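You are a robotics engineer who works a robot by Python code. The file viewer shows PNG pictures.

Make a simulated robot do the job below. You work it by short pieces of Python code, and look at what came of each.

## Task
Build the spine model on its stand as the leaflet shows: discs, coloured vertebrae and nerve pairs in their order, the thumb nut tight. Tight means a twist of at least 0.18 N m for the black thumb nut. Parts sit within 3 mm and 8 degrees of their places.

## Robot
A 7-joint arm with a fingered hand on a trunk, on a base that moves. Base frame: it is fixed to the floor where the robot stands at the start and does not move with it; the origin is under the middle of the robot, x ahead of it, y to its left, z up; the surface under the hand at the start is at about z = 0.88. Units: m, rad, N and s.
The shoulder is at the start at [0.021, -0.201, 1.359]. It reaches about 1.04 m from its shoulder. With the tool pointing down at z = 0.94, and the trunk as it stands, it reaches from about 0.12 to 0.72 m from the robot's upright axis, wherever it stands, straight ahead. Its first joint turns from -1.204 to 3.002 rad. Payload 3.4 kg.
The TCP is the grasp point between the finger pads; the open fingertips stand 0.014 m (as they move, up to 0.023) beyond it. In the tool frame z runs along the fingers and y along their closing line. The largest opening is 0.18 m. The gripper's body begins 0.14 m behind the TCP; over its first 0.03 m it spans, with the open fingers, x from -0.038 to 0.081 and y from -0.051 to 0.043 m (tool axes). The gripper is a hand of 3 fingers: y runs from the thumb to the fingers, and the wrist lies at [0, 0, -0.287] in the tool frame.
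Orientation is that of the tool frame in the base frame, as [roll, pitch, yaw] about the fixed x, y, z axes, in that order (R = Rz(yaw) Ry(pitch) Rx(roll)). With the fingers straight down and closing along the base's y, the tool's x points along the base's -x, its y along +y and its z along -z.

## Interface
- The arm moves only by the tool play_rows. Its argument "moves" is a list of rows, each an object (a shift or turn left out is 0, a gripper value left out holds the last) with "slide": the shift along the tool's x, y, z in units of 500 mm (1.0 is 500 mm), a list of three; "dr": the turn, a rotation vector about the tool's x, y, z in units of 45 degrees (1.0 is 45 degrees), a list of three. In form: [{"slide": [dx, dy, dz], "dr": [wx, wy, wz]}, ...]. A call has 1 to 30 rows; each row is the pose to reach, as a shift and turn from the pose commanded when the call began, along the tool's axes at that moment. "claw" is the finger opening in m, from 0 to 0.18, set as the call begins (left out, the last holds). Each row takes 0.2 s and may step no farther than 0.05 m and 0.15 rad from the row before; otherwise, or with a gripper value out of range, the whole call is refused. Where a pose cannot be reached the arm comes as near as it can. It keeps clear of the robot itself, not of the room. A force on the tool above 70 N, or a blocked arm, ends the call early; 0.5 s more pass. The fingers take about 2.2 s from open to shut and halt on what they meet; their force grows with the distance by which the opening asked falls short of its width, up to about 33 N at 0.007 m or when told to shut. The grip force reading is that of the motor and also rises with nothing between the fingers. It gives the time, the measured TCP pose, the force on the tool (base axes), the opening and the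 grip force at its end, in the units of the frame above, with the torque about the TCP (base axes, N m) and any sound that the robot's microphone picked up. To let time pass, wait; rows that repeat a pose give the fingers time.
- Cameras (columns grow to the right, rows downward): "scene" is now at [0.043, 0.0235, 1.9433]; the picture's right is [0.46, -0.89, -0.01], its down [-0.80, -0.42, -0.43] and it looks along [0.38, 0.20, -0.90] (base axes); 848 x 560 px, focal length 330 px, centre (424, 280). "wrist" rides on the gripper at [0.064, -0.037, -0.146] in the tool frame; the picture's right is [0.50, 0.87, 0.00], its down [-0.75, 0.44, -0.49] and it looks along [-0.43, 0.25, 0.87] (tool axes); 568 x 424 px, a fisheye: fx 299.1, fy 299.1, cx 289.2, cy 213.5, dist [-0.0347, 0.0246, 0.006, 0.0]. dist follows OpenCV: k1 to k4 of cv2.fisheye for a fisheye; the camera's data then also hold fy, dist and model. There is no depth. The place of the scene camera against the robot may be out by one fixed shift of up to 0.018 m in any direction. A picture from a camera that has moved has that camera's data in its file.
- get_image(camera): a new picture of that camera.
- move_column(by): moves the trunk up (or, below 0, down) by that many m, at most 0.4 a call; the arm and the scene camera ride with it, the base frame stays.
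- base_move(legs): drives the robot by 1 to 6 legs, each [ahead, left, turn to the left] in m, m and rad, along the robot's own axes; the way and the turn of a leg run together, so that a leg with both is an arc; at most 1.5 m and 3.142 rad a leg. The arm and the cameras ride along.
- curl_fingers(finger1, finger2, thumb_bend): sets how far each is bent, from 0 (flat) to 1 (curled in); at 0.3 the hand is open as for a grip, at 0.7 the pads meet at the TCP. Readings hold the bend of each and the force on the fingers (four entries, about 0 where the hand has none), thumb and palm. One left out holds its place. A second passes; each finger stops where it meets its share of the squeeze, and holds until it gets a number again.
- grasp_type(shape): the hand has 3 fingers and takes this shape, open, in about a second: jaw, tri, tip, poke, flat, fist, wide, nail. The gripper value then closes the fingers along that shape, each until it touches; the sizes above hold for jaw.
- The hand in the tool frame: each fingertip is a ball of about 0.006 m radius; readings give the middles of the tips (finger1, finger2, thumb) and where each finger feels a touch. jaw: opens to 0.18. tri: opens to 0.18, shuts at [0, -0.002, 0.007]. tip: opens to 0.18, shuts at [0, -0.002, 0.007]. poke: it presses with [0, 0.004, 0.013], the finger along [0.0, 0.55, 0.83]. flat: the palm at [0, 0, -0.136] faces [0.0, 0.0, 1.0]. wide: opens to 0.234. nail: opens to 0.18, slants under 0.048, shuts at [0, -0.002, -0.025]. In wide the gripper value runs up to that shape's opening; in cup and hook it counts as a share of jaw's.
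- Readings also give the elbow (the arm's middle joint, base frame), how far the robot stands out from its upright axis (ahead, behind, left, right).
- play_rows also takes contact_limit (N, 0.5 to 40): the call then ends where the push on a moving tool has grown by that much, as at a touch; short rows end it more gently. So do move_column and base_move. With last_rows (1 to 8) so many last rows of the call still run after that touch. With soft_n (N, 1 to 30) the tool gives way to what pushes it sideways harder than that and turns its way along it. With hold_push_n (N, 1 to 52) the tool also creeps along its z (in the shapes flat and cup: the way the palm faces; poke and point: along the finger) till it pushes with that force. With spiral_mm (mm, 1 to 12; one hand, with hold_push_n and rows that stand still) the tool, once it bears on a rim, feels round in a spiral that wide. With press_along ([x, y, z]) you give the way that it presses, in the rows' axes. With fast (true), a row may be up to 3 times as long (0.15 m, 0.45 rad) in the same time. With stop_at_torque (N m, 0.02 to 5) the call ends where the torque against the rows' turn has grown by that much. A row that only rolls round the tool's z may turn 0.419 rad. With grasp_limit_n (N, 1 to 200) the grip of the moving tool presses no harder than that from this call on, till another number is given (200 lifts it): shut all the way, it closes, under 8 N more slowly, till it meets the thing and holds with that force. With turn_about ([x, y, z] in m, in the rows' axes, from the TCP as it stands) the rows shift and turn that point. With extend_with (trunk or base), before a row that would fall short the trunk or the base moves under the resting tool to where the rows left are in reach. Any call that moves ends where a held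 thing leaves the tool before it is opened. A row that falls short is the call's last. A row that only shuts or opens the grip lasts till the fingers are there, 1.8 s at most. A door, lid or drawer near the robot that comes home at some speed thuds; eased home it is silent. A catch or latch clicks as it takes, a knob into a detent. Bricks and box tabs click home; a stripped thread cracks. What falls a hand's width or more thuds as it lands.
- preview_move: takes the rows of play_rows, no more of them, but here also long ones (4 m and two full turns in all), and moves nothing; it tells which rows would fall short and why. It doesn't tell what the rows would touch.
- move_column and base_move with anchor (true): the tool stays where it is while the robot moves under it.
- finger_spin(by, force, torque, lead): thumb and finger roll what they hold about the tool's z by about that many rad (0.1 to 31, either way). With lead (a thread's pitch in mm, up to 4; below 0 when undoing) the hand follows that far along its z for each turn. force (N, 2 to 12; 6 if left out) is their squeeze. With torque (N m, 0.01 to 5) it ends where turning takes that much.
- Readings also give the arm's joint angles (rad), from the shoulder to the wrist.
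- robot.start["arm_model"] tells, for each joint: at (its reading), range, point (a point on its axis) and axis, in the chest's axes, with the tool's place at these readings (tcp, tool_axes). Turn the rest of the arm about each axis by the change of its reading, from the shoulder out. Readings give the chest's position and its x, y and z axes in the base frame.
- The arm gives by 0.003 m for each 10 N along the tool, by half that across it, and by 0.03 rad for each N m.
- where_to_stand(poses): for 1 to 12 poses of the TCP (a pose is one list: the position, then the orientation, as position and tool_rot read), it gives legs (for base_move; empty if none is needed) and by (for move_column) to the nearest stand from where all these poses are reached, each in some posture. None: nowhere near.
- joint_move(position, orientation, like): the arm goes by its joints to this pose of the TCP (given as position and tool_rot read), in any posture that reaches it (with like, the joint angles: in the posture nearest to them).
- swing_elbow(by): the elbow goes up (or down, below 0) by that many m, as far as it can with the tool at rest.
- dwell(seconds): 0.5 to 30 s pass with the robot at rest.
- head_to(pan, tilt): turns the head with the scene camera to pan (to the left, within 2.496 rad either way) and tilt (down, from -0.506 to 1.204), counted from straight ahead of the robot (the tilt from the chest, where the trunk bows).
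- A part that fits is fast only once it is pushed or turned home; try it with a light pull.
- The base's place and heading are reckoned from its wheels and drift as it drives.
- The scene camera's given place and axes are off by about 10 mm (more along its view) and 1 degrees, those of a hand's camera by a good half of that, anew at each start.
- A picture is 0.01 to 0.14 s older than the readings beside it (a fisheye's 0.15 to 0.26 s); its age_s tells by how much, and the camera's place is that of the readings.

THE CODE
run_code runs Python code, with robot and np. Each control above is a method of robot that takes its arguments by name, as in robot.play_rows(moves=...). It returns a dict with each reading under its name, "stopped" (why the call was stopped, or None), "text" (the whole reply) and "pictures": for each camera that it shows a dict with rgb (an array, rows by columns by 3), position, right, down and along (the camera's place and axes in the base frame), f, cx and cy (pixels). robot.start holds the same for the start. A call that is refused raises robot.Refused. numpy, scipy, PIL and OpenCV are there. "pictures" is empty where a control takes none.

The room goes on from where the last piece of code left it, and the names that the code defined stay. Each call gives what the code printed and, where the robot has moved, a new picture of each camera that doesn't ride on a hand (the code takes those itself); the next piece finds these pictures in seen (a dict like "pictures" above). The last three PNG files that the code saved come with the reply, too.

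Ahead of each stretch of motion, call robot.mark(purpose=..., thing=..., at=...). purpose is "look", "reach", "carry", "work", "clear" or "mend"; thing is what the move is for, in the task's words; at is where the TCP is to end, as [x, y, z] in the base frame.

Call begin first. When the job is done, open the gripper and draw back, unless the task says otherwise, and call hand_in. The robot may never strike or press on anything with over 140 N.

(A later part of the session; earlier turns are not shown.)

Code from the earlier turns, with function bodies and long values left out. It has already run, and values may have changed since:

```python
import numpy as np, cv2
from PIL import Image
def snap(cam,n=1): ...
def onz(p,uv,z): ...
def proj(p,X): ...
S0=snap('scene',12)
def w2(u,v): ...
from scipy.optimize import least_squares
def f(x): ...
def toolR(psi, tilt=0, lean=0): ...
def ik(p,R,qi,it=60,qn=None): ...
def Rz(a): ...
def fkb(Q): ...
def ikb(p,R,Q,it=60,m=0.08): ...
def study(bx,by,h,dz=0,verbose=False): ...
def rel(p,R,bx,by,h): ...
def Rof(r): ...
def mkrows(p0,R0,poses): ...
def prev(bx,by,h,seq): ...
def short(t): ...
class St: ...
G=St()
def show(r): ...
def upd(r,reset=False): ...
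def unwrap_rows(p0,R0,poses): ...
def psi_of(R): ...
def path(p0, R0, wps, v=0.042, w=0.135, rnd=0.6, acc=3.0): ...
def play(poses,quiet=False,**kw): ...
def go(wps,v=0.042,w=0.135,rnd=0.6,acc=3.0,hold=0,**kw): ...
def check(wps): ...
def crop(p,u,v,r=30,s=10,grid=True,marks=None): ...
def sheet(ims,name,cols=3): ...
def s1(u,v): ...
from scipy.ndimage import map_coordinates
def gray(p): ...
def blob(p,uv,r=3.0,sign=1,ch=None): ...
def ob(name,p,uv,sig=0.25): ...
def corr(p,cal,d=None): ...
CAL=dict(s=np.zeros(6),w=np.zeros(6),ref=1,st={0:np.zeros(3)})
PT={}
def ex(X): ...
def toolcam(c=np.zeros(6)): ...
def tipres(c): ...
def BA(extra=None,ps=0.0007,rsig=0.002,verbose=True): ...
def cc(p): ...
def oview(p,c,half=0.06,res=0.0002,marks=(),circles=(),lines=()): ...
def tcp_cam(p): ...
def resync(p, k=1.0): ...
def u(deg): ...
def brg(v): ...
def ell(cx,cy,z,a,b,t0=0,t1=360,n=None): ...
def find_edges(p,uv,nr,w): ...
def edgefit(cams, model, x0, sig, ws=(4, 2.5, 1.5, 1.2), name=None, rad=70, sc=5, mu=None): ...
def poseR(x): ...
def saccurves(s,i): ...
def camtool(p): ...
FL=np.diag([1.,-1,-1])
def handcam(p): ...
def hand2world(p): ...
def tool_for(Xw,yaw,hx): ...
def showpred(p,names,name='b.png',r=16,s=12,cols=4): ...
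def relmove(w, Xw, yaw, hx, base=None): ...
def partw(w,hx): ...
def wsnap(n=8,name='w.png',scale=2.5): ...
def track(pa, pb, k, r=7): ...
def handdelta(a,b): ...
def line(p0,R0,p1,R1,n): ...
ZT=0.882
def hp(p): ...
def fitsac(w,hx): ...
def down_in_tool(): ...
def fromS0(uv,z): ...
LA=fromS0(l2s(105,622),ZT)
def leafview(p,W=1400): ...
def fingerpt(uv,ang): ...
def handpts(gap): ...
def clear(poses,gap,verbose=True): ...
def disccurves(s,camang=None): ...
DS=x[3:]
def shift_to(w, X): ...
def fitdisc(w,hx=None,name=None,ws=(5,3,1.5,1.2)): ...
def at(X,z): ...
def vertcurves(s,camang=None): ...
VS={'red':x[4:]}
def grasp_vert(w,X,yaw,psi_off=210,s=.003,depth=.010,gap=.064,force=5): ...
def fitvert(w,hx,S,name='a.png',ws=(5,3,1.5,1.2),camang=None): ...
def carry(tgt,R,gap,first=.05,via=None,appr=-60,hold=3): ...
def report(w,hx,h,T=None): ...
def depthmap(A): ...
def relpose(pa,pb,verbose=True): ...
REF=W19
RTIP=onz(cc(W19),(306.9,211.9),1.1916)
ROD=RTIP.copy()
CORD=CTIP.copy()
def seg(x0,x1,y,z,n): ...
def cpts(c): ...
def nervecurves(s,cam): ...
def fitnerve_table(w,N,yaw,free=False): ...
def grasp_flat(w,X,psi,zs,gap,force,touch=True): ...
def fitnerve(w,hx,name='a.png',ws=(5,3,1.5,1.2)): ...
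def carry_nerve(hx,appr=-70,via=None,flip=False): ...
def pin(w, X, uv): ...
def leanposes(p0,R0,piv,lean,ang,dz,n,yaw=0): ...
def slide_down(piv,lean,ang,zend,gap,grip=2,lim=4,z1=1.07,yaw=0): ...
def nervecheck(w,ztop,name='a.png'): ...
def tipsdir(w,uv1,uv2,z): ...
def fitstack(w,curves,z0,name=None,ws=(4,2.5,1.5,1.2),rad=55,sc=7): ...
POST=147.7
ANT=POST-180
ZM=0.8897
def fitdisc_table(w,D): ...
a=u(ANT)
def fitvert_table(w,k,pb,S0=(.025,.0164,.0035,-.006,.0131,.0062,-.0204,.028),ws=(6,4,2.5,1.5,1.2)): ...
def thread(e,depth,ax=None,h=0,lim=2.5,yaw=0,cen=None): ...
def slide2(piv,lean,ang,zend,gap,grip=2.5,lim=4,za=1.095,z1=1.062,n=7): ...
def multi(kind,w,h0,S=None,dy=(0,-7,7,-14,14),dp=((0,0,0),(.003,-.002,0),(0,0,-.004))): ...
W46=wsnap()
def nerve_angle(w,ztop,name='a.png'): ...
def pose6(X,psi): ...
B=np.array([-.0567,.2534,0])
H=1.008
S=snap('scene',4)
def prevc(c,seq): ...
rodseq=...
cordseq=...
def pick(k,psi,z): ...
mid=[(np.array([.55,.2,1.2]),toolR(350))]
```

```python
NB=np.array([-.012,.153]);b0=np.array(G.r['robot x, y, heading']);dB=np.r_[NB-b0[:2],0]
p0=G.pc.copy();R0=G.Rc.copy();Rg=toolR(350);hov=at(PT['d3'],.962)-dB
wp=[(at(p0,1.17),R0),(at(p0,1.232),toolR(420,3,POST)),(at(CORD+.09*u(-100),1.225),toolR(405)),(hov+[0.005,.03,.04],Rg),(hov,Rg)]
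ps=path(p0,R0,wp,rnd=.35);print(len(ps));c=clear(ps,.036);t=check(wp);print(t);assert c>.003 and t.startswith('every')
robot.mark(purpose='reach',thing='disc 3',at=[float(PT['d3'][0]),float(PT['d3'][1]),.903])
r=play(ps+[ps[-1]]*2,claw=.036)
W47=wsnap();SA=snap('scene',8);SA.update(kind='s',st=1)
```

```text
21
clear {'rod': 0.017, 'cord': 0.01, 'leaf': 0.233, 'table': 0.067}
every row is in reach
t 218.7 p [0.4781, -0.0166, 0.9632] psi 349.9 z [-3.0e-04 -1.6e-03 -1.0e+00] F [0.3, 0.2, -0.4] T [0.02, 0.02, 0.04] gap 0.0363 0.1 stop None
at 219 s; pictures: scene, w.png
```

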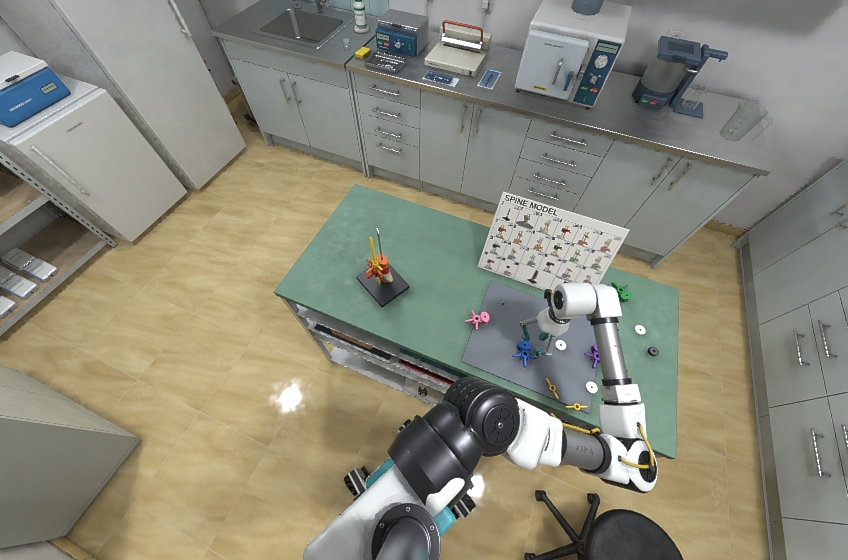

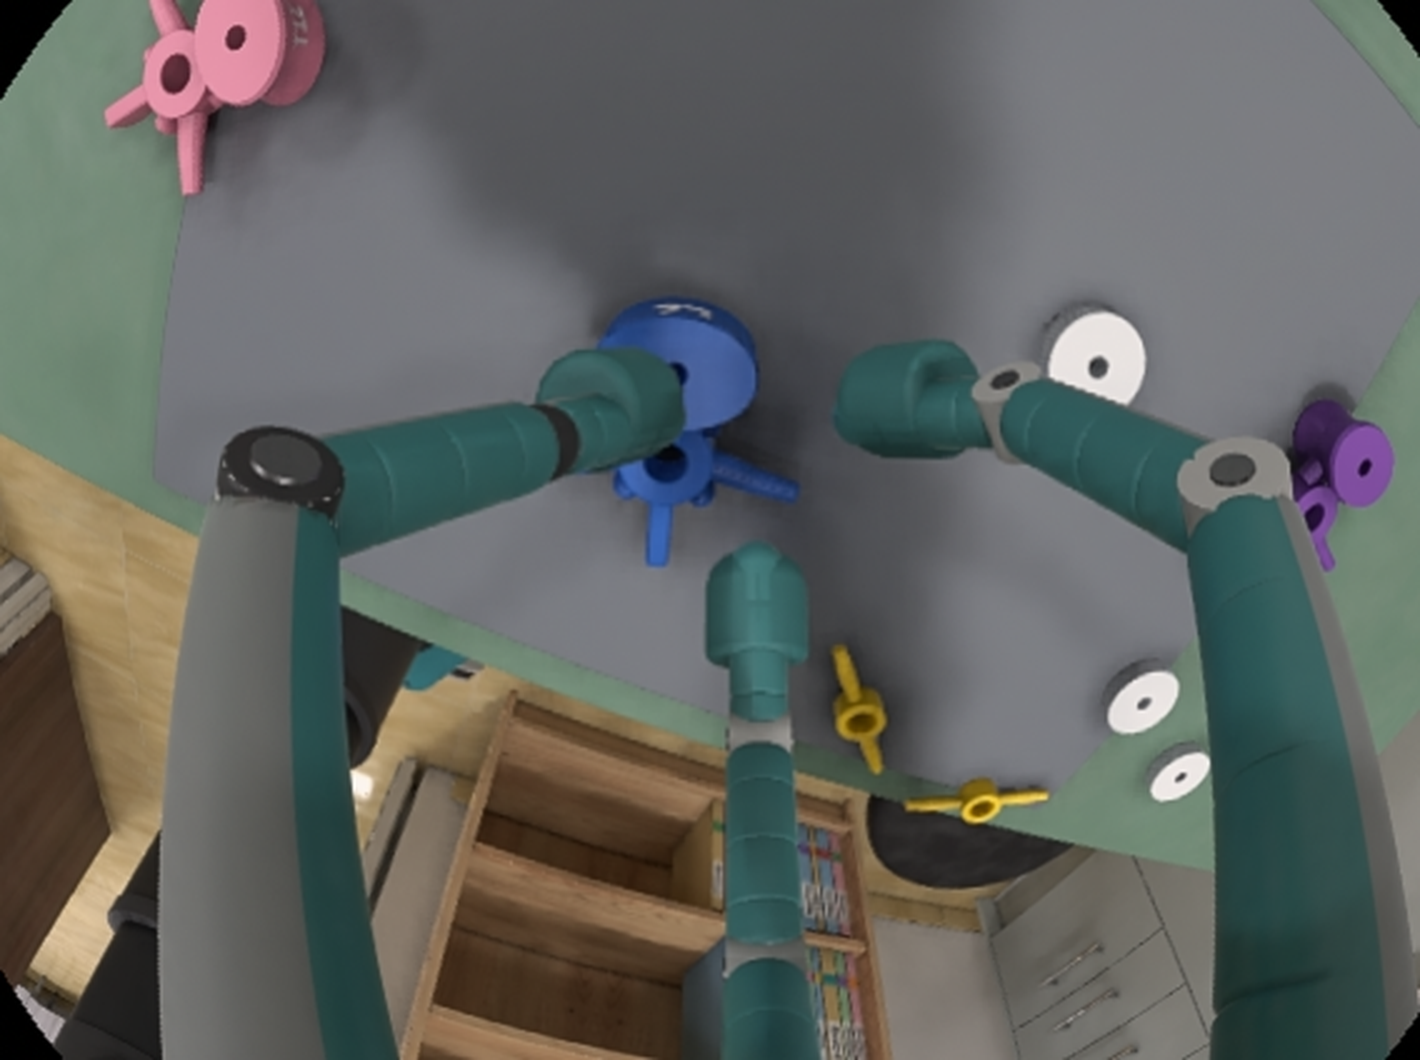

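```python
st=[onz(cc(SA),uv,.06) for uv in((540,495),(593,498),(528,557))];print(np.round(st,3))
dmin=min(np.linalg.norm(s[:2]-NB) for s in st);print(dmin);assert dmin>.46
leg=Rz(-b0[2])@dB;print(leg)
r=robot.base_move(legs=[[float(leg[0]),float(leg[1]),0.0]]);print(r['text']);upd(r,True)
G.st=2;CAL['st'][2]=np.zeros(3)
W48=wsnap();SB=snap('scene',8);SB.update(kind='s',st=2)
```

```text
[[ 0.118 -0.365  0.06 ]
 [ 0.182 -0.613  0.06 ]
 [-0.133 -0.341  0.06 ]]
0.5088253052862984
[-0.06111847 -0.09128994  0.        ]
time_s: 220.5
position: [0.5218, -0.1171, 0.9638]
tool_rot: [3.14, 0.0, -0.178]
ft_force: [-0.9, 0.5, -0.1]
wrist_torque: [-0.01, 0.0, 0.01]
finger_gap: 0.0363
finger_force: 0.0
shape: jaw
bend: [0.62, 0.62, 0.62]
finger forces: [0.0, 0.1, 0.0, 0.0, 0.0, 0.0]
fingertips: [[0.0212, 0.0132, 0.0081], [-0.0207, 0.0113, 0.0071], [0.0, -0.0229, 0.0073]]
joint angles: [-0.97, 0.496, 1.34, 2.016, -2.025, 1.85, -1.019]
elbow: [0.2072, -0.2735, 1.1715]
trunk travel left (down, up): [-0.464, 0.079]
robot x, y, heading: [-0.0094, 0.1537, 1.013]
stands out: [0.285, 0.328, 0.261, 0.7]
chest position: [-0.003, 0.1463, 1.3581]
chest axes: [[0.532, 0.8468, -0.0024], [-0.8467, 0.532, 0.0063], [0.0066, -0.0013, 1.0]]
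head pan, tilt: [-0.719, 1.051]
at 221 s; pictures: scene, w.png
```

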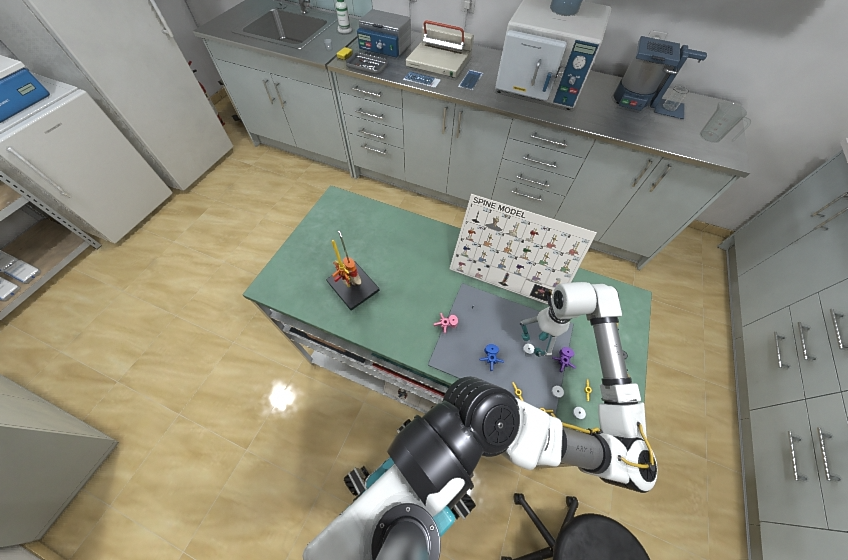

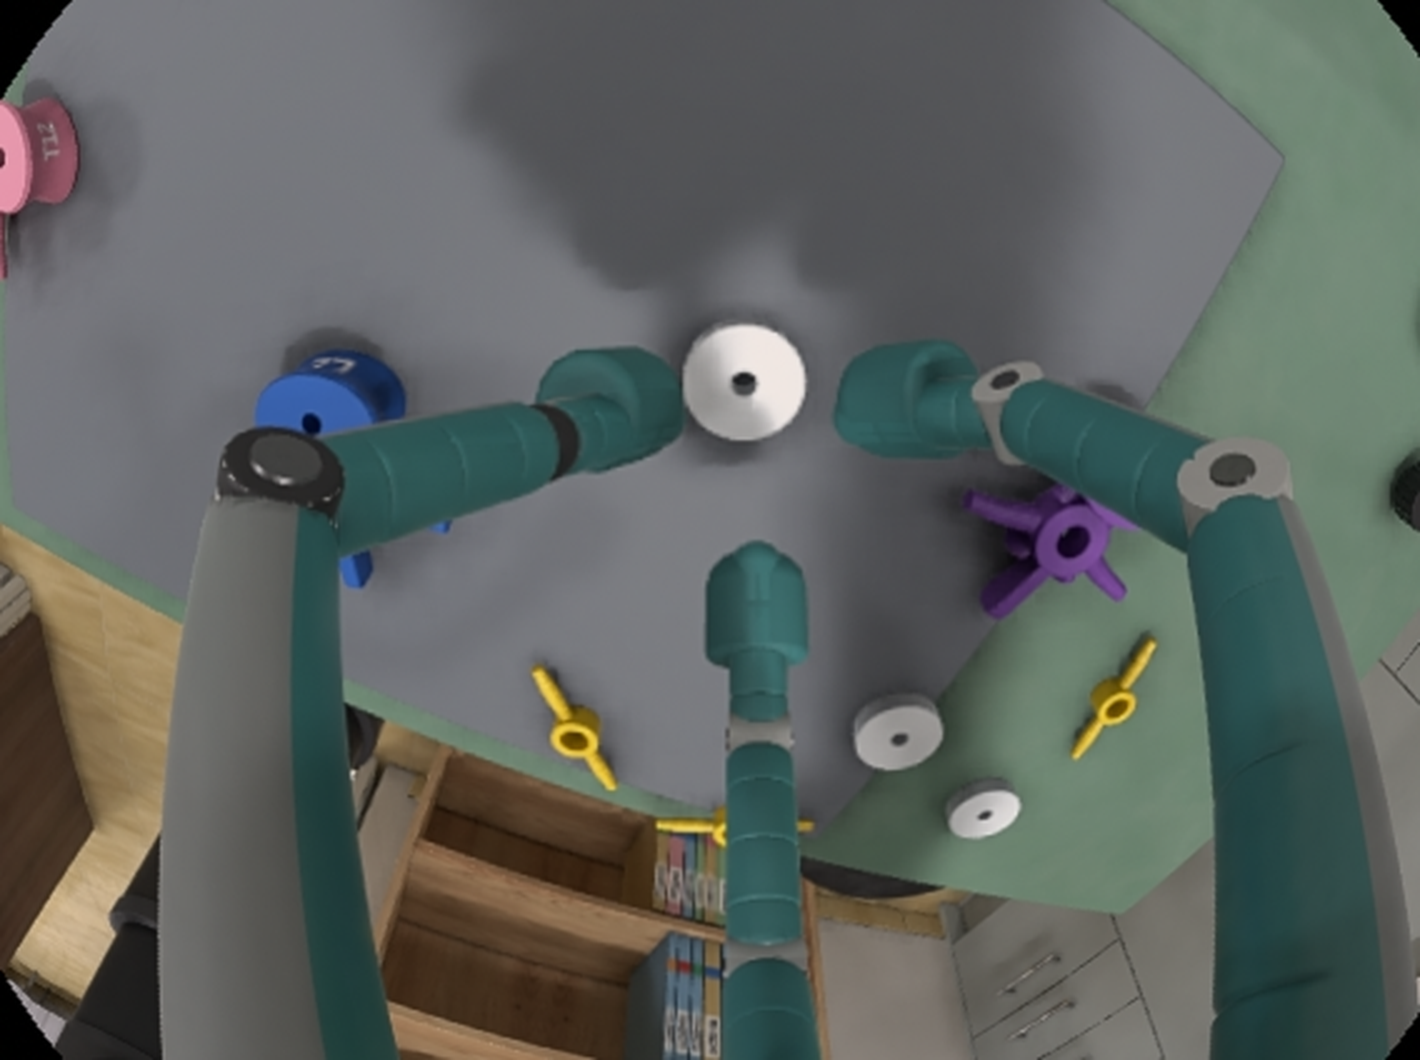

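```python
A=cc(SA);Bc=cc(SB)
ga=cv2.cvtColor(SA['rgb'],cv2.COLOR_RGB2GRAY).astype(np.float32);gb=cv2.cvtColor(SB['rgb'],cv2.COLOR_RGB2GRAY).astype(np.float32)
def patch(g,c,X,half=.022,n=33):
    t=np.linspace(-half,half,n);xx,yy=np.meshgrid(t,t);P=np.c_[xx.ravel(),yy.ravel(),0*xx.ravel()]+X;uv=proj(c,P)
    return map_coordinates(g,uv.T[::-1],order=3).reshape(n,n)
LM={k:PT[k].copy() for k in('pink','blue','d3','d4','pA','pB','pC','pD','mA','tA')}
LM['tB']=onz(A,(356,185),ZT);LM['LA']=at(LA,ZT)
res=[]
for k,X in LM.items():
    pa=patch(ga,A,X);pa=(pa-pa.mean())/pa.std()
    def f(d):
        pb_=patch(gb,Bc,X+[d[0],d[1],0]);return ((pb_-pb_.mean())/pb_.std()-pa).ravel()
    s=least_squares(f,[0,0],x_scale=.001,diff_step=None,jac='3-point');print(k,(s.x*1000).round(2),round(float(np.std(s.fun)),2));res.append((X,s.x,np.std(s.fun)))
ok=[r_ for r_ in res if r_[2]<.3]
s=least_squares(lambda b:np.concatenate([(Rz(b[2])@X)[:2]+b[:2]-X[:2]-d for X,d,_ in ok]),[0,0,0],loss='soft_l1',f_scale=.0005);print(s.x,(s.fun*1000).round(1))
OFF=s.x;print('rod shift',((Rz(OFF[2])@RTIP)[:2]+OFF[:2]-RTIP[:2])*1000)
DX=fitdisc_table(W48,at(PT['d3'],.8982))
```

```text
pink [-0.04 -0.45] 0.33
blue [-0.67 -0.75] 0.75
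d3 [-0.3   0.04] 0.4
d4 [-0.85  0.53] 0.24
pA [ 1.06 -1.55] 0.18
pB [ 0.49 -0.96] 0.21
pC [12.99  8.61] 1.45
pD [ 1.87 -0.36] 0.31
mA [-0.2   0.15] 0.53
tA [1.98 0.06] 0.32
tB [ 0.67 -0.74] 0.52
LA [0.15 1.51] 0.26
[-0.00029934  0.00086904 -0.00212642] [ 0.1 -0.5 -0.3  1.4  0.2  0.6  0.  -2.2]
rod shift [ 0.84119936 -0.36768663]
disc [ 0.5229 -0.1164  0.8988] [ 0.0018 -0.0007  0.0006] [(np.float64(0.89), 0.19)]
at 221 s; pictures: a.png
```

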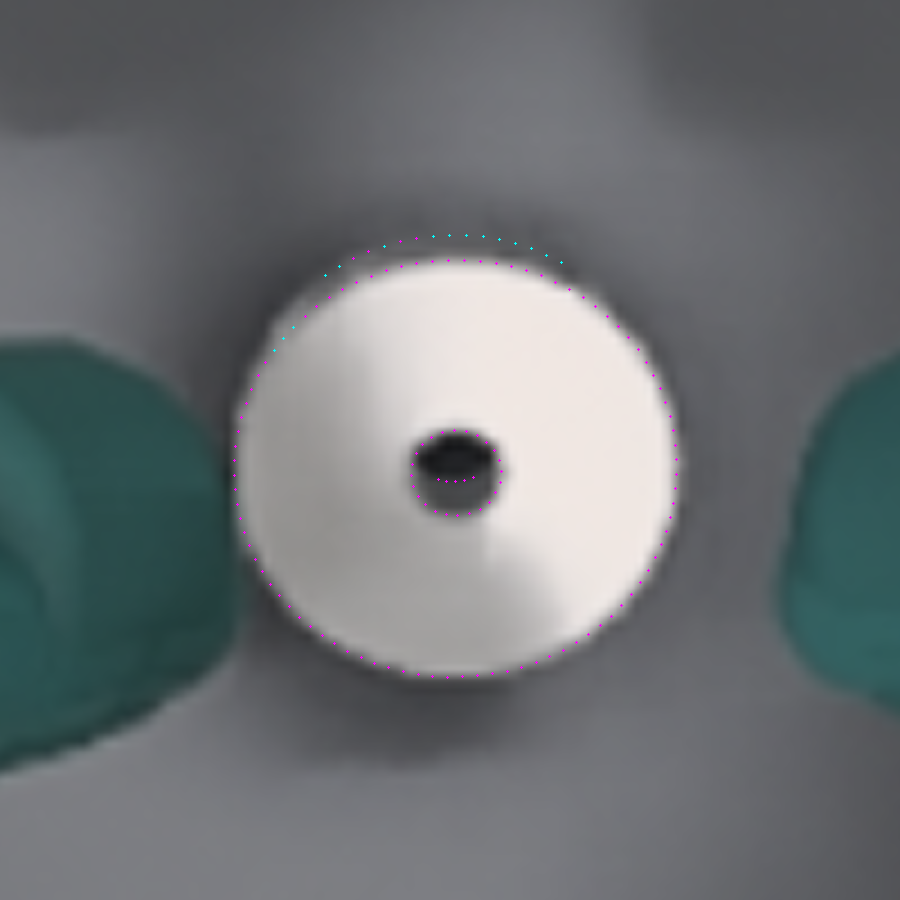

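```python
def grasp_flat(w,X,psi,zs,gap,force):
    g=shift_to(w,[X[0],X[1],zs+.0128]);R=toolR(psi)@(hand2world(w)[0]@FL).T@w['cmd'][1]
    ps=path(G.pc,G.Rc,[(g+[0,0,.012],R)],v=.02,acc=2)+[(g+[0,0,dz],R) for dz in(.005,.0015,0,0)]
    r=play(ps,claw=gap);f=max(r['finger forces']);print(r['finger forces'])
    p=G.pc+[0,0,0 if f<.8 else min(.002,.0006+.0003*f)]
    if f>=.8: r=play([(p,G.Rc)])
    r=play([(G.pc,G.Rc)]*2,claw=0.0,grasp_limit_n=force);print(r['finger forces'],r['fingertips'],r.get('touch'));return r
r=grasp_flat(W48,DX,350,ZM+.0006,.05,4)
W49=wsnap(); HX=fitdisc(W49,name='a.png')
R=toolR(ANT+30); tgt=RTIP+[0,0,.013]-(R@FL)@HX[:3]
print(check([(G.pc+[0,0,.05],G.Rc),(at(ROD+.15*u(-90),1.215),R),(tgt,R),(at(tgt,1.05),R)]))
```

```text
t 222.4 p [0.5205, -0.1154, 0.9007] psi 349.8 z [ 0.0017 -0.0019 -1.    ] F [-0.2, -0.1, 2.0] T [-0.03, -0.03, 0.01] gap 0.0495 0.0 stop None
[1.0, 0.7, 0.0, 0.0, 0.0, 0.0]
t 223.1 p [0.5198, -0.116, 0.9043] psi 349.8 z [-3.0e-04 -1.6e-03 -1.0e+00] F [0.0, -0.2, -0.1] T [0.05, 0.03, -0.02] gap 0.0497 0.1 stop None
t 225.1 p [0.5201, -0.1164, 0.9038] psi 349.8 z [-3.0e-04 -1.6e-03 -1.0e+00] F [-0.7, -0.7, -1.5] T [0.02, 0.0, -0.03] gap 0.0311 3.8 stop None
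[4.0, 3.5, 0.0, 0.0, 3.9, 0.0] [[0.0193, 0.0108, 0.0075], [-0.0194, 0.0114, 0.0072], [0.0002, -0.0219, 0.007]] [[0.0158, 0.0085, 0.0069], [-0.0149, 0.0079, 0.0072], [0.0003, -0.0176, 0.0069]]
disc [-0.6 -0.1 -5.1] [-0.5  0.3] [0.5 0.4] [(np.float64(0.86), 0.19)]
every row is in reach
at 225 s; pictures: scene, w.png, a.png
```

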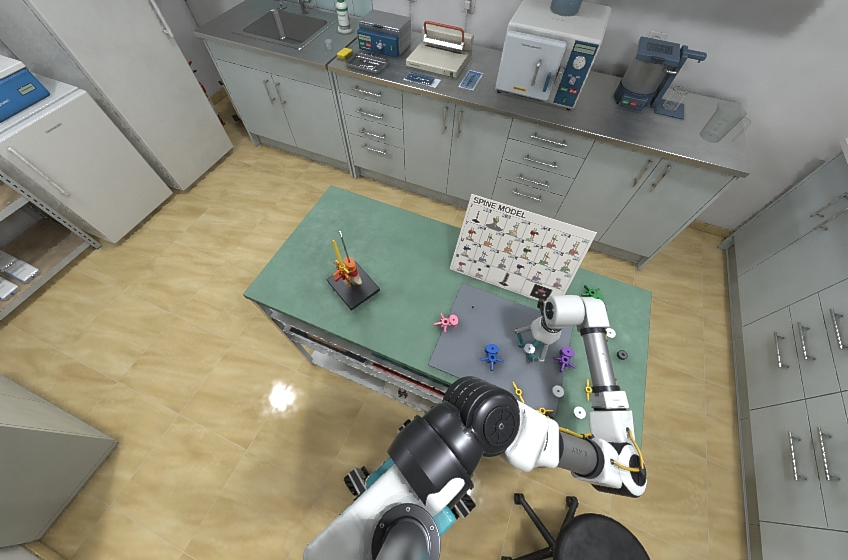

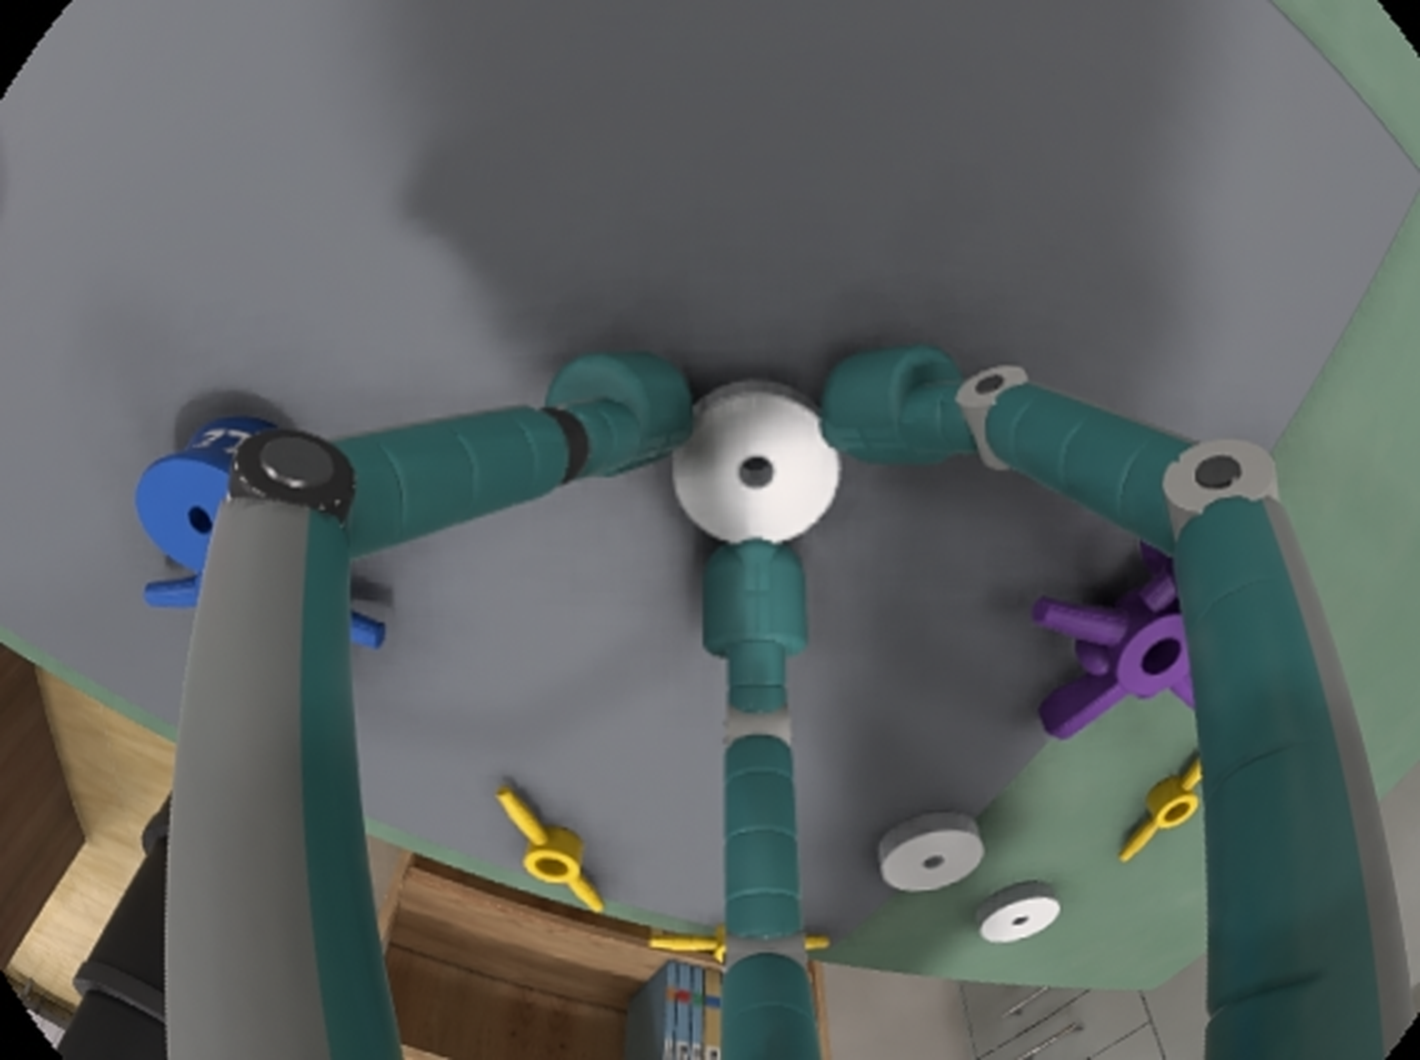

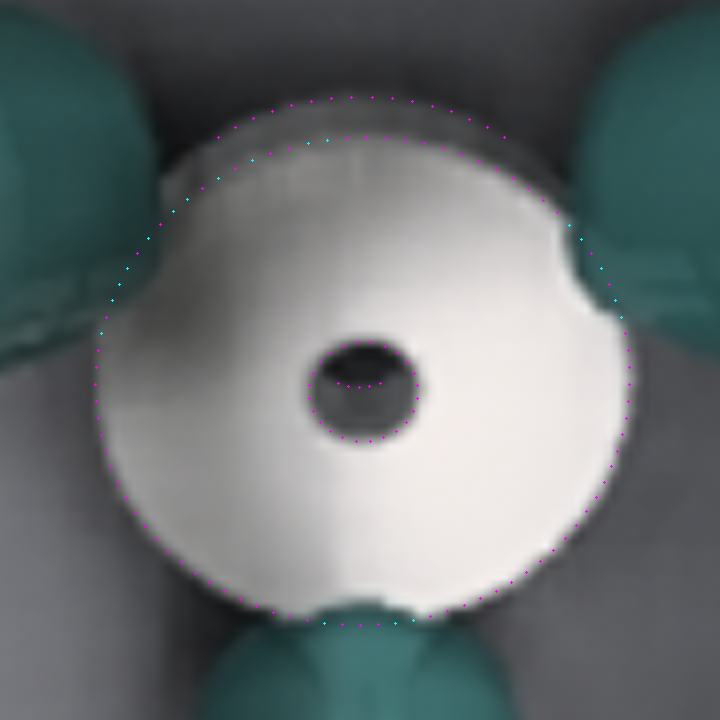

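```python
robot.mark(purpose='carry',thing='disc 3',at=[float(ROD[0]),float(ROD[1]),1.049])
r=carry(tgt+[0,0,.002],R,.031,first=.05,appr=-90)
print(r['joint angles'],r['elbow'])
W50=wsnap(); HX=fitdisc(W50,HX); relpose(REF,W50); e=report(W50,HX,DS[2])
showpred(W50,['RT','CT'])
```

```text
clear {'rod': 0.017, 'cord': 0.035, 'leaf': 0.168, 'table': 0.018}
every row is in reach 21
t 230.6 p [0.5798, 0.5386, 1.2122] psi 357.7 z [ 9.0e-04 -3.6e-03 -1.0e+00] F [-0.5, 0.3, 0.9] T [-0.02, 0.02, -0.01] gap 0.0314 4.7 stop None
[-1.018, 2.485, 0.895, 1.082, -1.056, 1.515, -0.26] [0.5068, 0.1879, 1.5048]
disc [-0.8  0.2 -5.5] [0.3 0.2] [0.5 0.4] [(np.float64(0.84), 0.16)]
relpose n 78 56 med 0.6 0.48 d [-2.1  0.2  2.4  1.   0.5  1.3] sd [0.37 0.31 0.09 0.16 0.24 0.12]
offset [-0.38  0.93  5.55] axis [0.001 0.    1.   ] yaw -2.1 hand-cmd [-0.2  0.7 -0.3]
RT [302.1 178. ]; CT [263.  186.9];
at 231 s; pictures: scene, w.png, b.png
```

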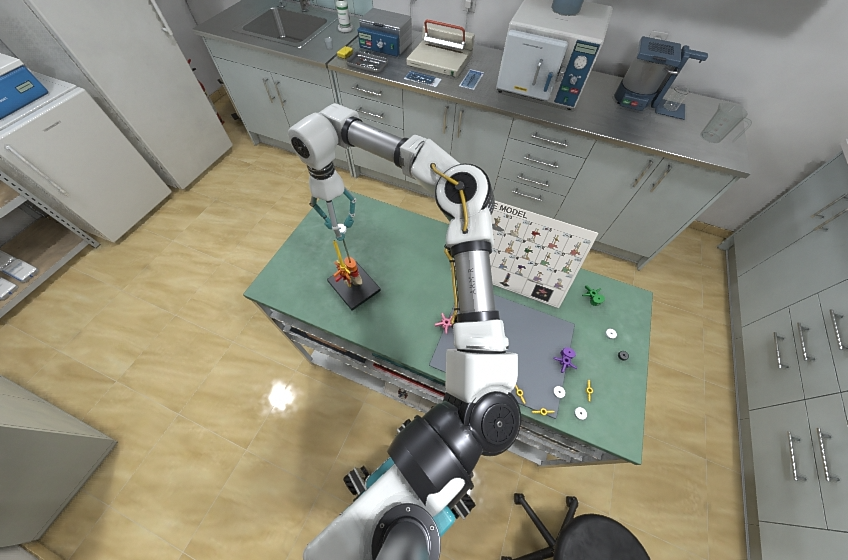

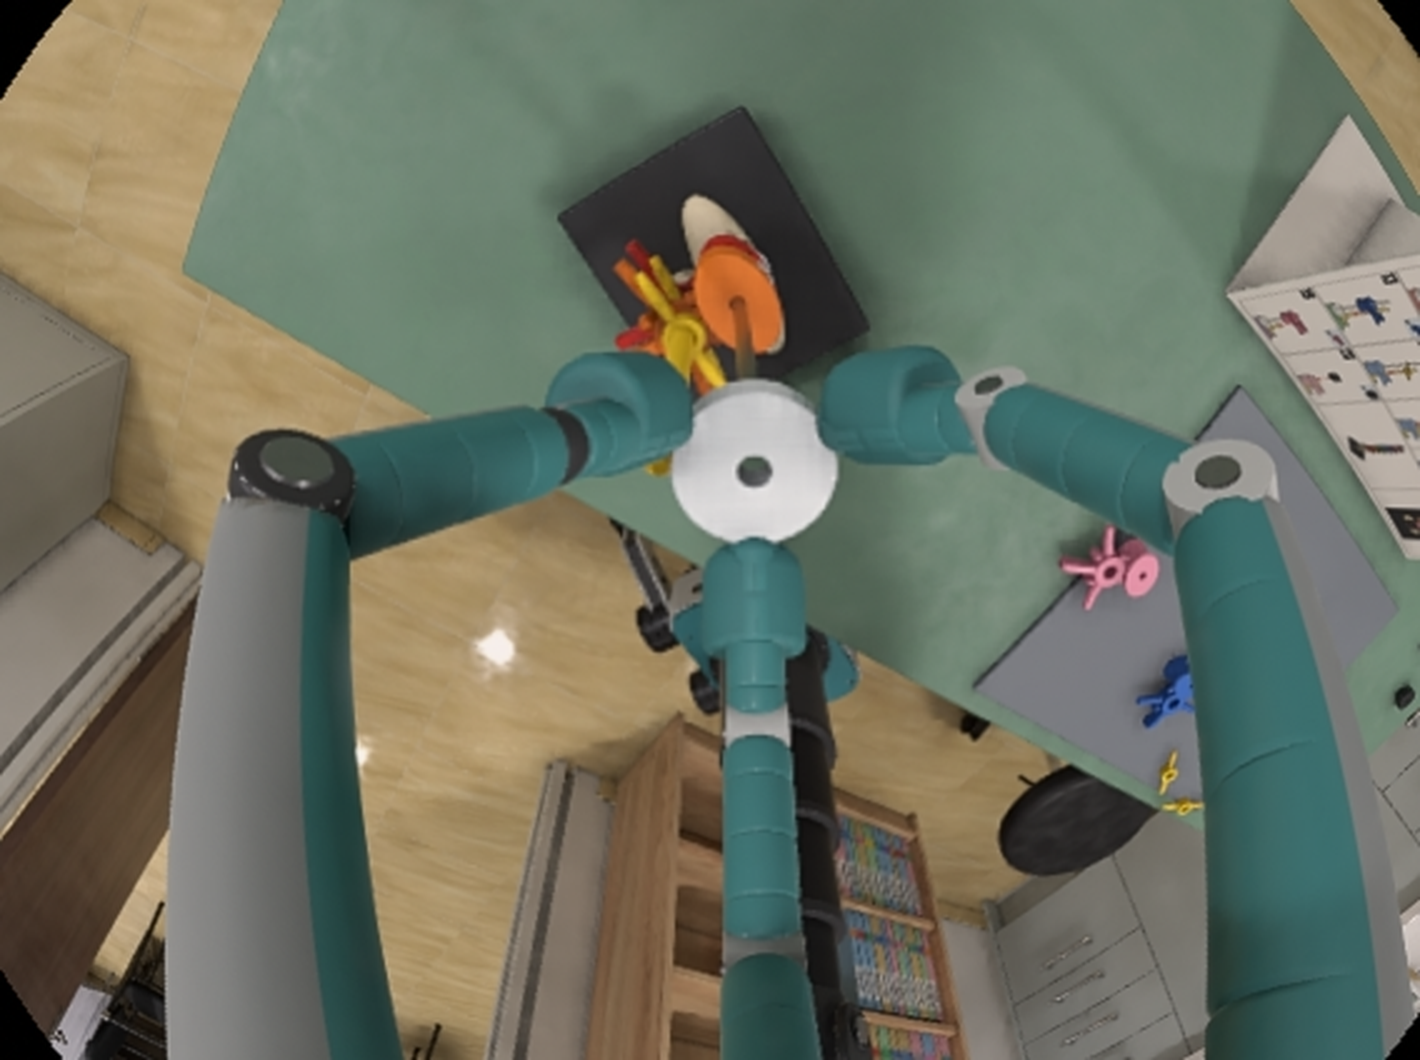

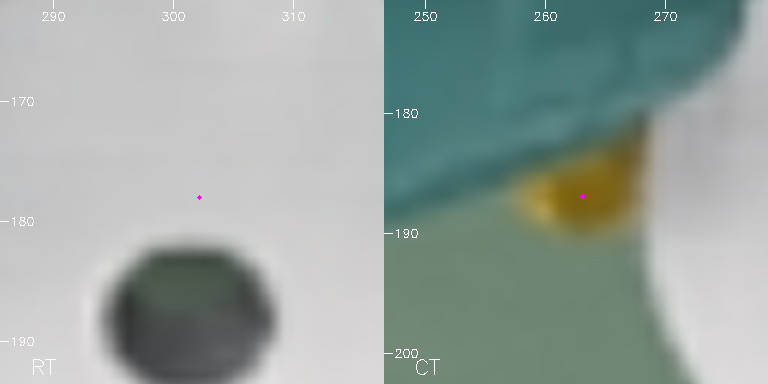

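```python
r=thread(e,.025)
if not r['stopped']:
    r=slide2([HX[0],-HX[1],.009],ANT,19.5,1.0465,.031,grip=2.2,lim=4,za=1.11,z1=1.064,n=7)
W51=wsnap()
```

```text
t 233.0 p [0.5804, 0.5369, 1.181] psi 357.7 z [ 8.0e-04 -4.6e-03 -1.0e+00] F [0.2, 0.5, -0.4] T [0.01, 0.03, 0.02] gap 0.0303 3.8 stop None
clear {'rod': 0.006, 'cord': 0.013, 'leaf': 0.319, 'table': 0.145}
every row is in reach
t 239.1 p [0.5829, 0.5348, 1.0453] psi 359.6 z [-0.285   0.1777 -0.9419] F [1.6, 0.4, 1.2] T [-0.02, -0.03, -0.05] gap 0.0315 1.8 stop None
[1.9, 2.2, 0.0, 0.1, 2.7, 0.0] [[0.0172, 0.0099, 0.0073], [-0.0205, 0.0107, 0.0065], [0.0, -0.0222, 0.0081]]
at 239 s; pictures: scene, w.png
```

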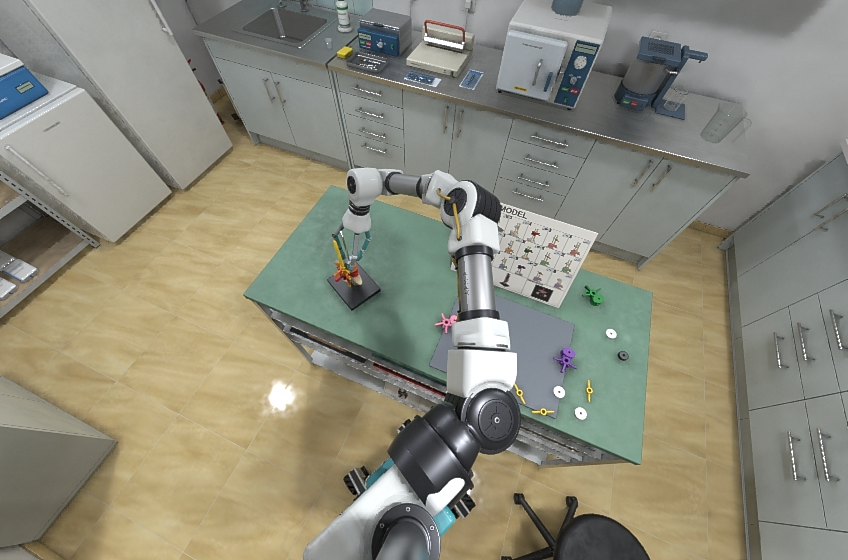

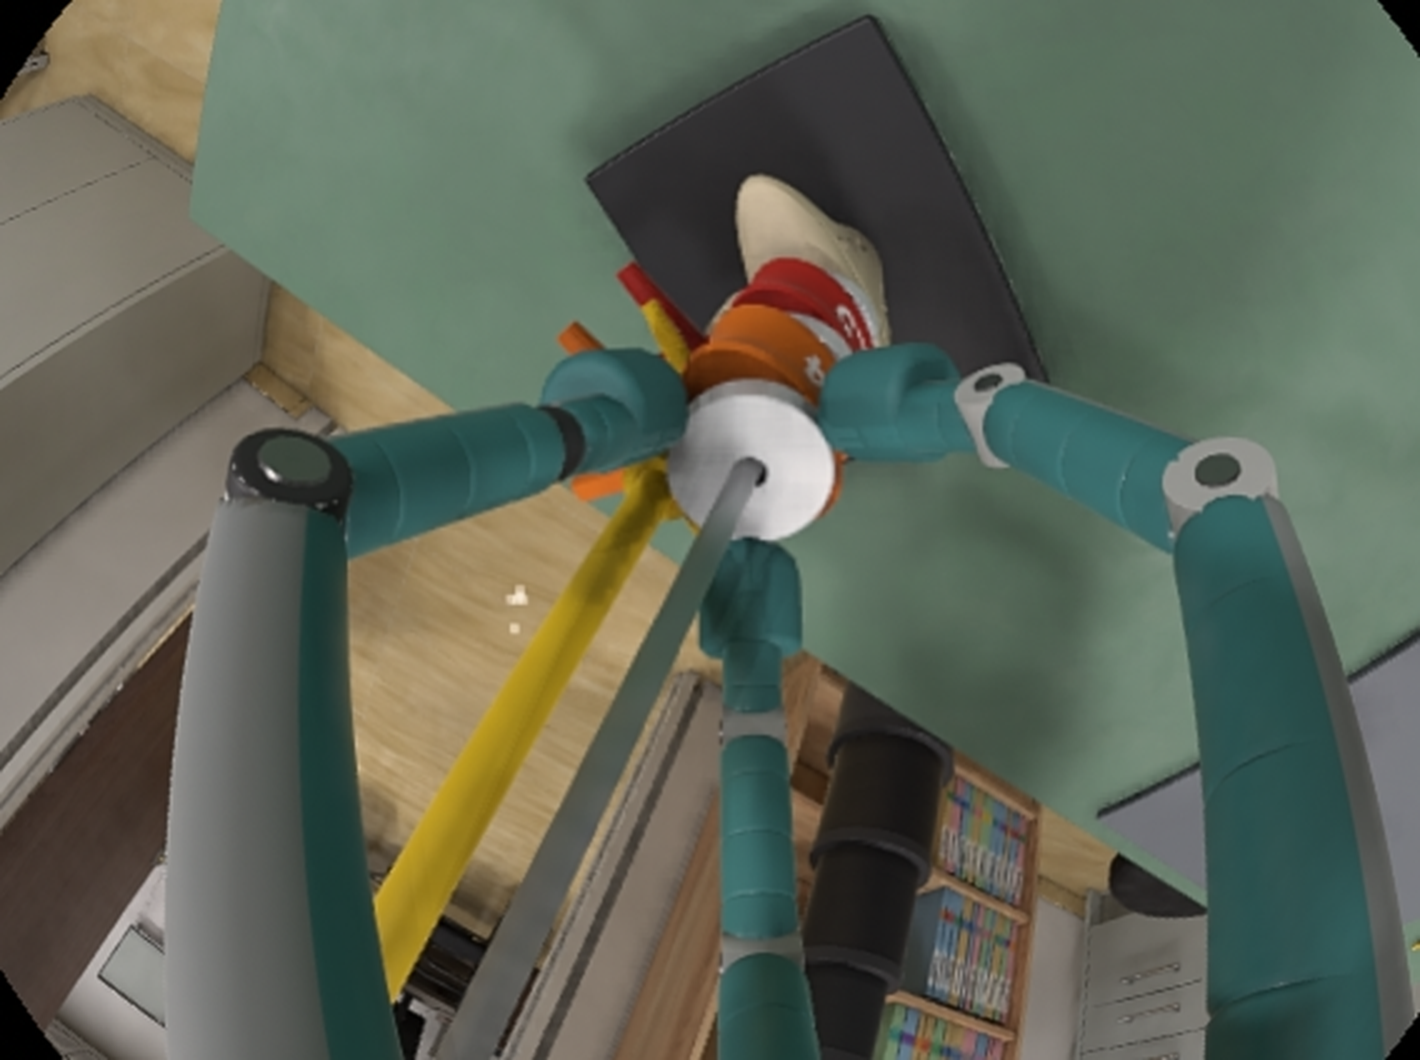

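```python
p0=G.pc.copy();R0=G.Rc.copy()
O=PT['green'];pb=42;Rg=toolR(pb+210);hov=at(O+.003*u(pb),.968)
wp=[(p0+[0,0,.016]+.008*a,R0),(p0+[0,0,.035]+.075*a,R0),(np.array([.63,.25,1.08]),toolR(335,4,ANT)),(np.array([.63,-.17,1.04]),toolR(280)),(hov+[-.02,-.005,.02],Rg),(hov,Rg)]
ps=path(p0,R0,wp,rnd=.5,v=.046);print(len(ps));c=clear(ps,.046);t=check(wp);print(t);assert c>0 and t.startswith('every')
robot.mark(purpose='clear',thing='disc 3',at=[float(v) for v in wp[1][0]])
r=play([(G.pc,G.Rc)]*2,claw=.045); print(r['finger forces'])
robot.mark(purpose='reach',thing='green vertebra (L3)',at=[float(O[0]),float(O[1]),.9045])
r=play(ps+[ps[-1]]*3);print(r['joint angles'],r['elbow'])
W52=wsnap()
def fitvert_table(w,k,pb,S0=(.023,.016,.0035,-.0063,.0133,.0061,-.021,.028)):
    c=cc(w);out=[]
    for dp in (0,-7,7,-14,14):
      for dx in ([0,0,0],[.003,0,0],[-.003,0,0],[0,.003,0],[0,-.003,0]):
        ca=brg(c['position']-PT[k]-.028*u(pb+dp))-pb-dp
        x,sdv,info=edgefit([c],lambda x,i:(Rz(x[3]),x[:3],vertcurves(x[4:],ca)),np.r_[PT[k]+dx,np.radians(pb+dp),S0],[.003,.003,.0002,.07,.002,.002,.0003,.001,.0005,.0005,.002,.0001],ws=(6,4,2.5,1.5,1.2),name='tmp.png',rad=55,sc=8)
        out.append((info[0][0],x,G.ims[0]))
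        if info[0][0]>.8: break
      if info[0][0]>.8: break
    q,x,im=max(out,key=lambda o:o[0]);sheet([im],'tmp.png',1)
    print(k,x[:3].round(4),np.degrees(x[3]).round(1),x[4:].round(4),q,len(out));VS[k]=x[4:];return x
VX=fitvert_table(W52,'green',pb)
```

```text
24
clear {'rod': 0.016, 'cord': 0.024, 'leaf': 0.049, 'table': 0.073}
every row is in reach
t 240.4 p [0.5829, 0.5348, 1.0449] psi 359.6 z [-0.285   0.1777 -0.9419] F [-0.7, 1.0, -0.2] T [-0.01, 0.05, 0.0] gap 0.0431 0.0 stop None
[0.0, 0.0, 0.0, 0.0, 0.0, 0.0]
t 245.9 p [0.7898, -0.3279, 0.9662] psi 252.1 z [-0.0022  0.0018 -1.    ] F [-0.7, -0.1, -0.3] T [0.02, 0.04, -0.03] gap 0.0431 0.1 stop None
[0.845, 1.765, -2.227, 0.553, -0.209, 1.15, -0.284] [0.4662, -0.181, 1.3753]
green [ 0.7846 -0.326   0.9074] 38.4 [ 0.0226  0.0157  0.0034 -0.0066  0.0132  0.0062 -0.007   0.0281] 0.85 1
at 246 s; pictures: scene, w.png, tmp.png
```

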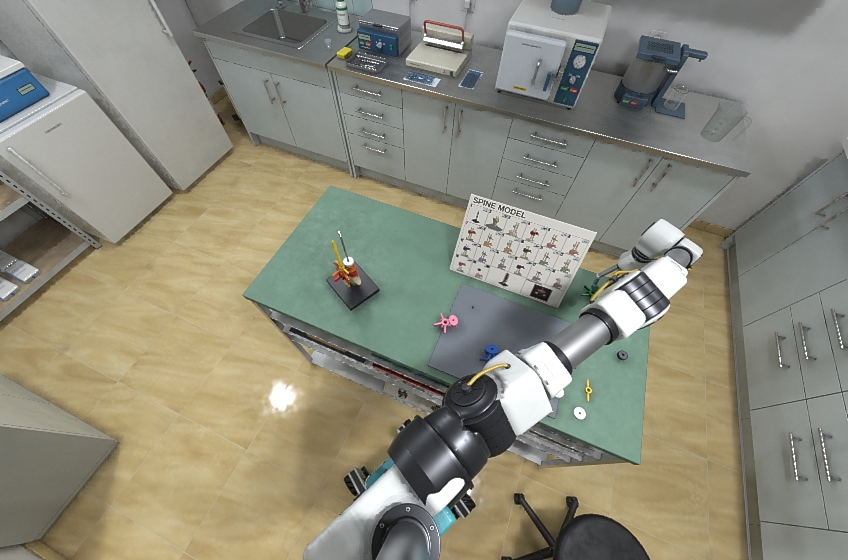

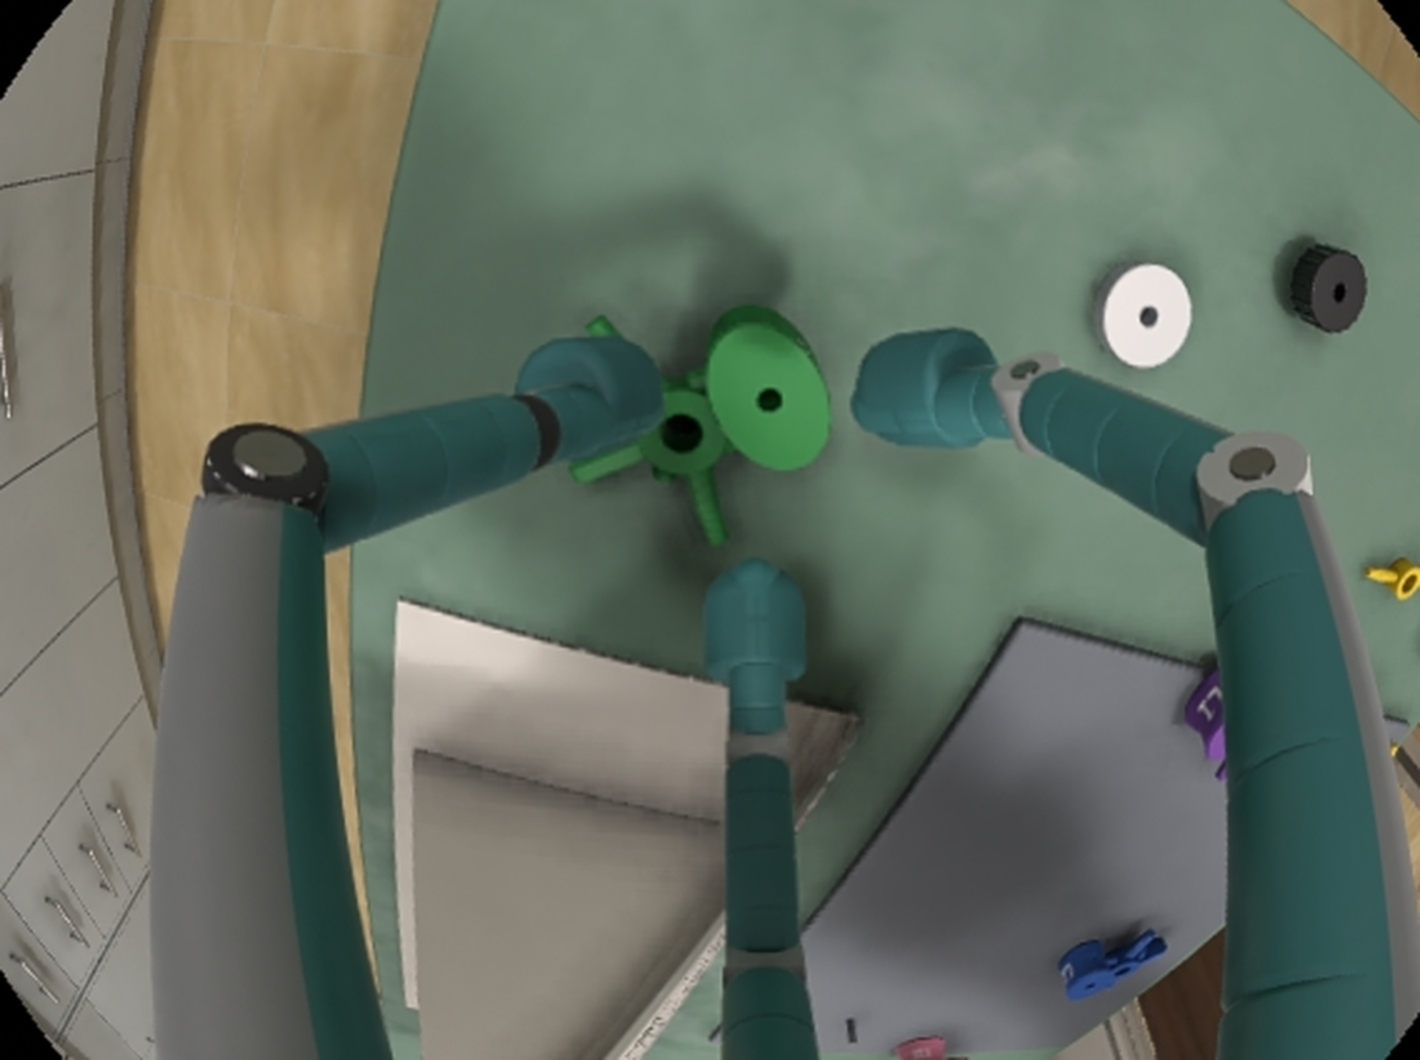

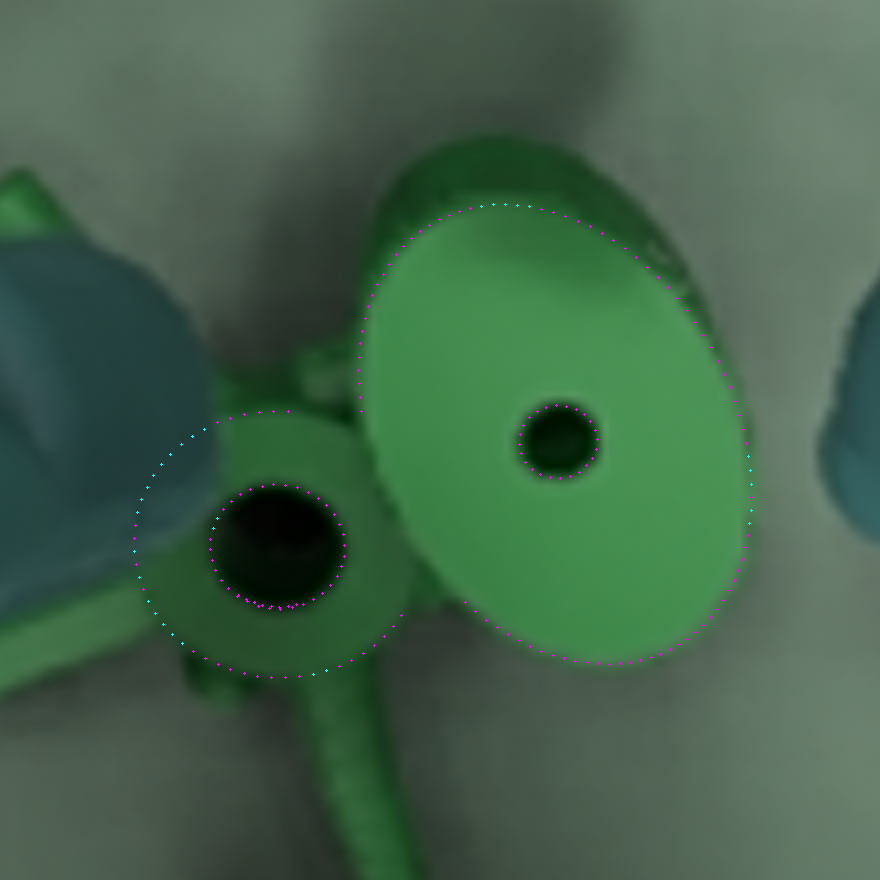

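```python
VS['green'][6]=-.021
yaw=np.degrees(VX[3]);Rg=toolR(yaw+210);g=VX[:3]+.003*u(yaw)+[0,0,-.003];R=toolR(358)
back=[(g,Rg),(g+[-.01,0,.05],Rg),(np.array([.63,-.2,1.05]),toolR(280)),(np.array([.58,.15,1.17]),toolR(330)),(at(ROD+.15*u(-90),1.232),R),(at(ROD,1.245),R),(at(ROD,1.22),R),(at(ROD,1.065),R)]
print(robot.preview_move(moves=unwrap_rows(G.pc,G.Rc,back))['text'])
```

```text
every row is in reach
fingertips at the last pose, as now bent (base frame): [[0.605, 0.523, 1.056], [0.555, 0.524, 1.056], [0.581, 0.566, 1.056]]
at 246 s; pictures: scene
```

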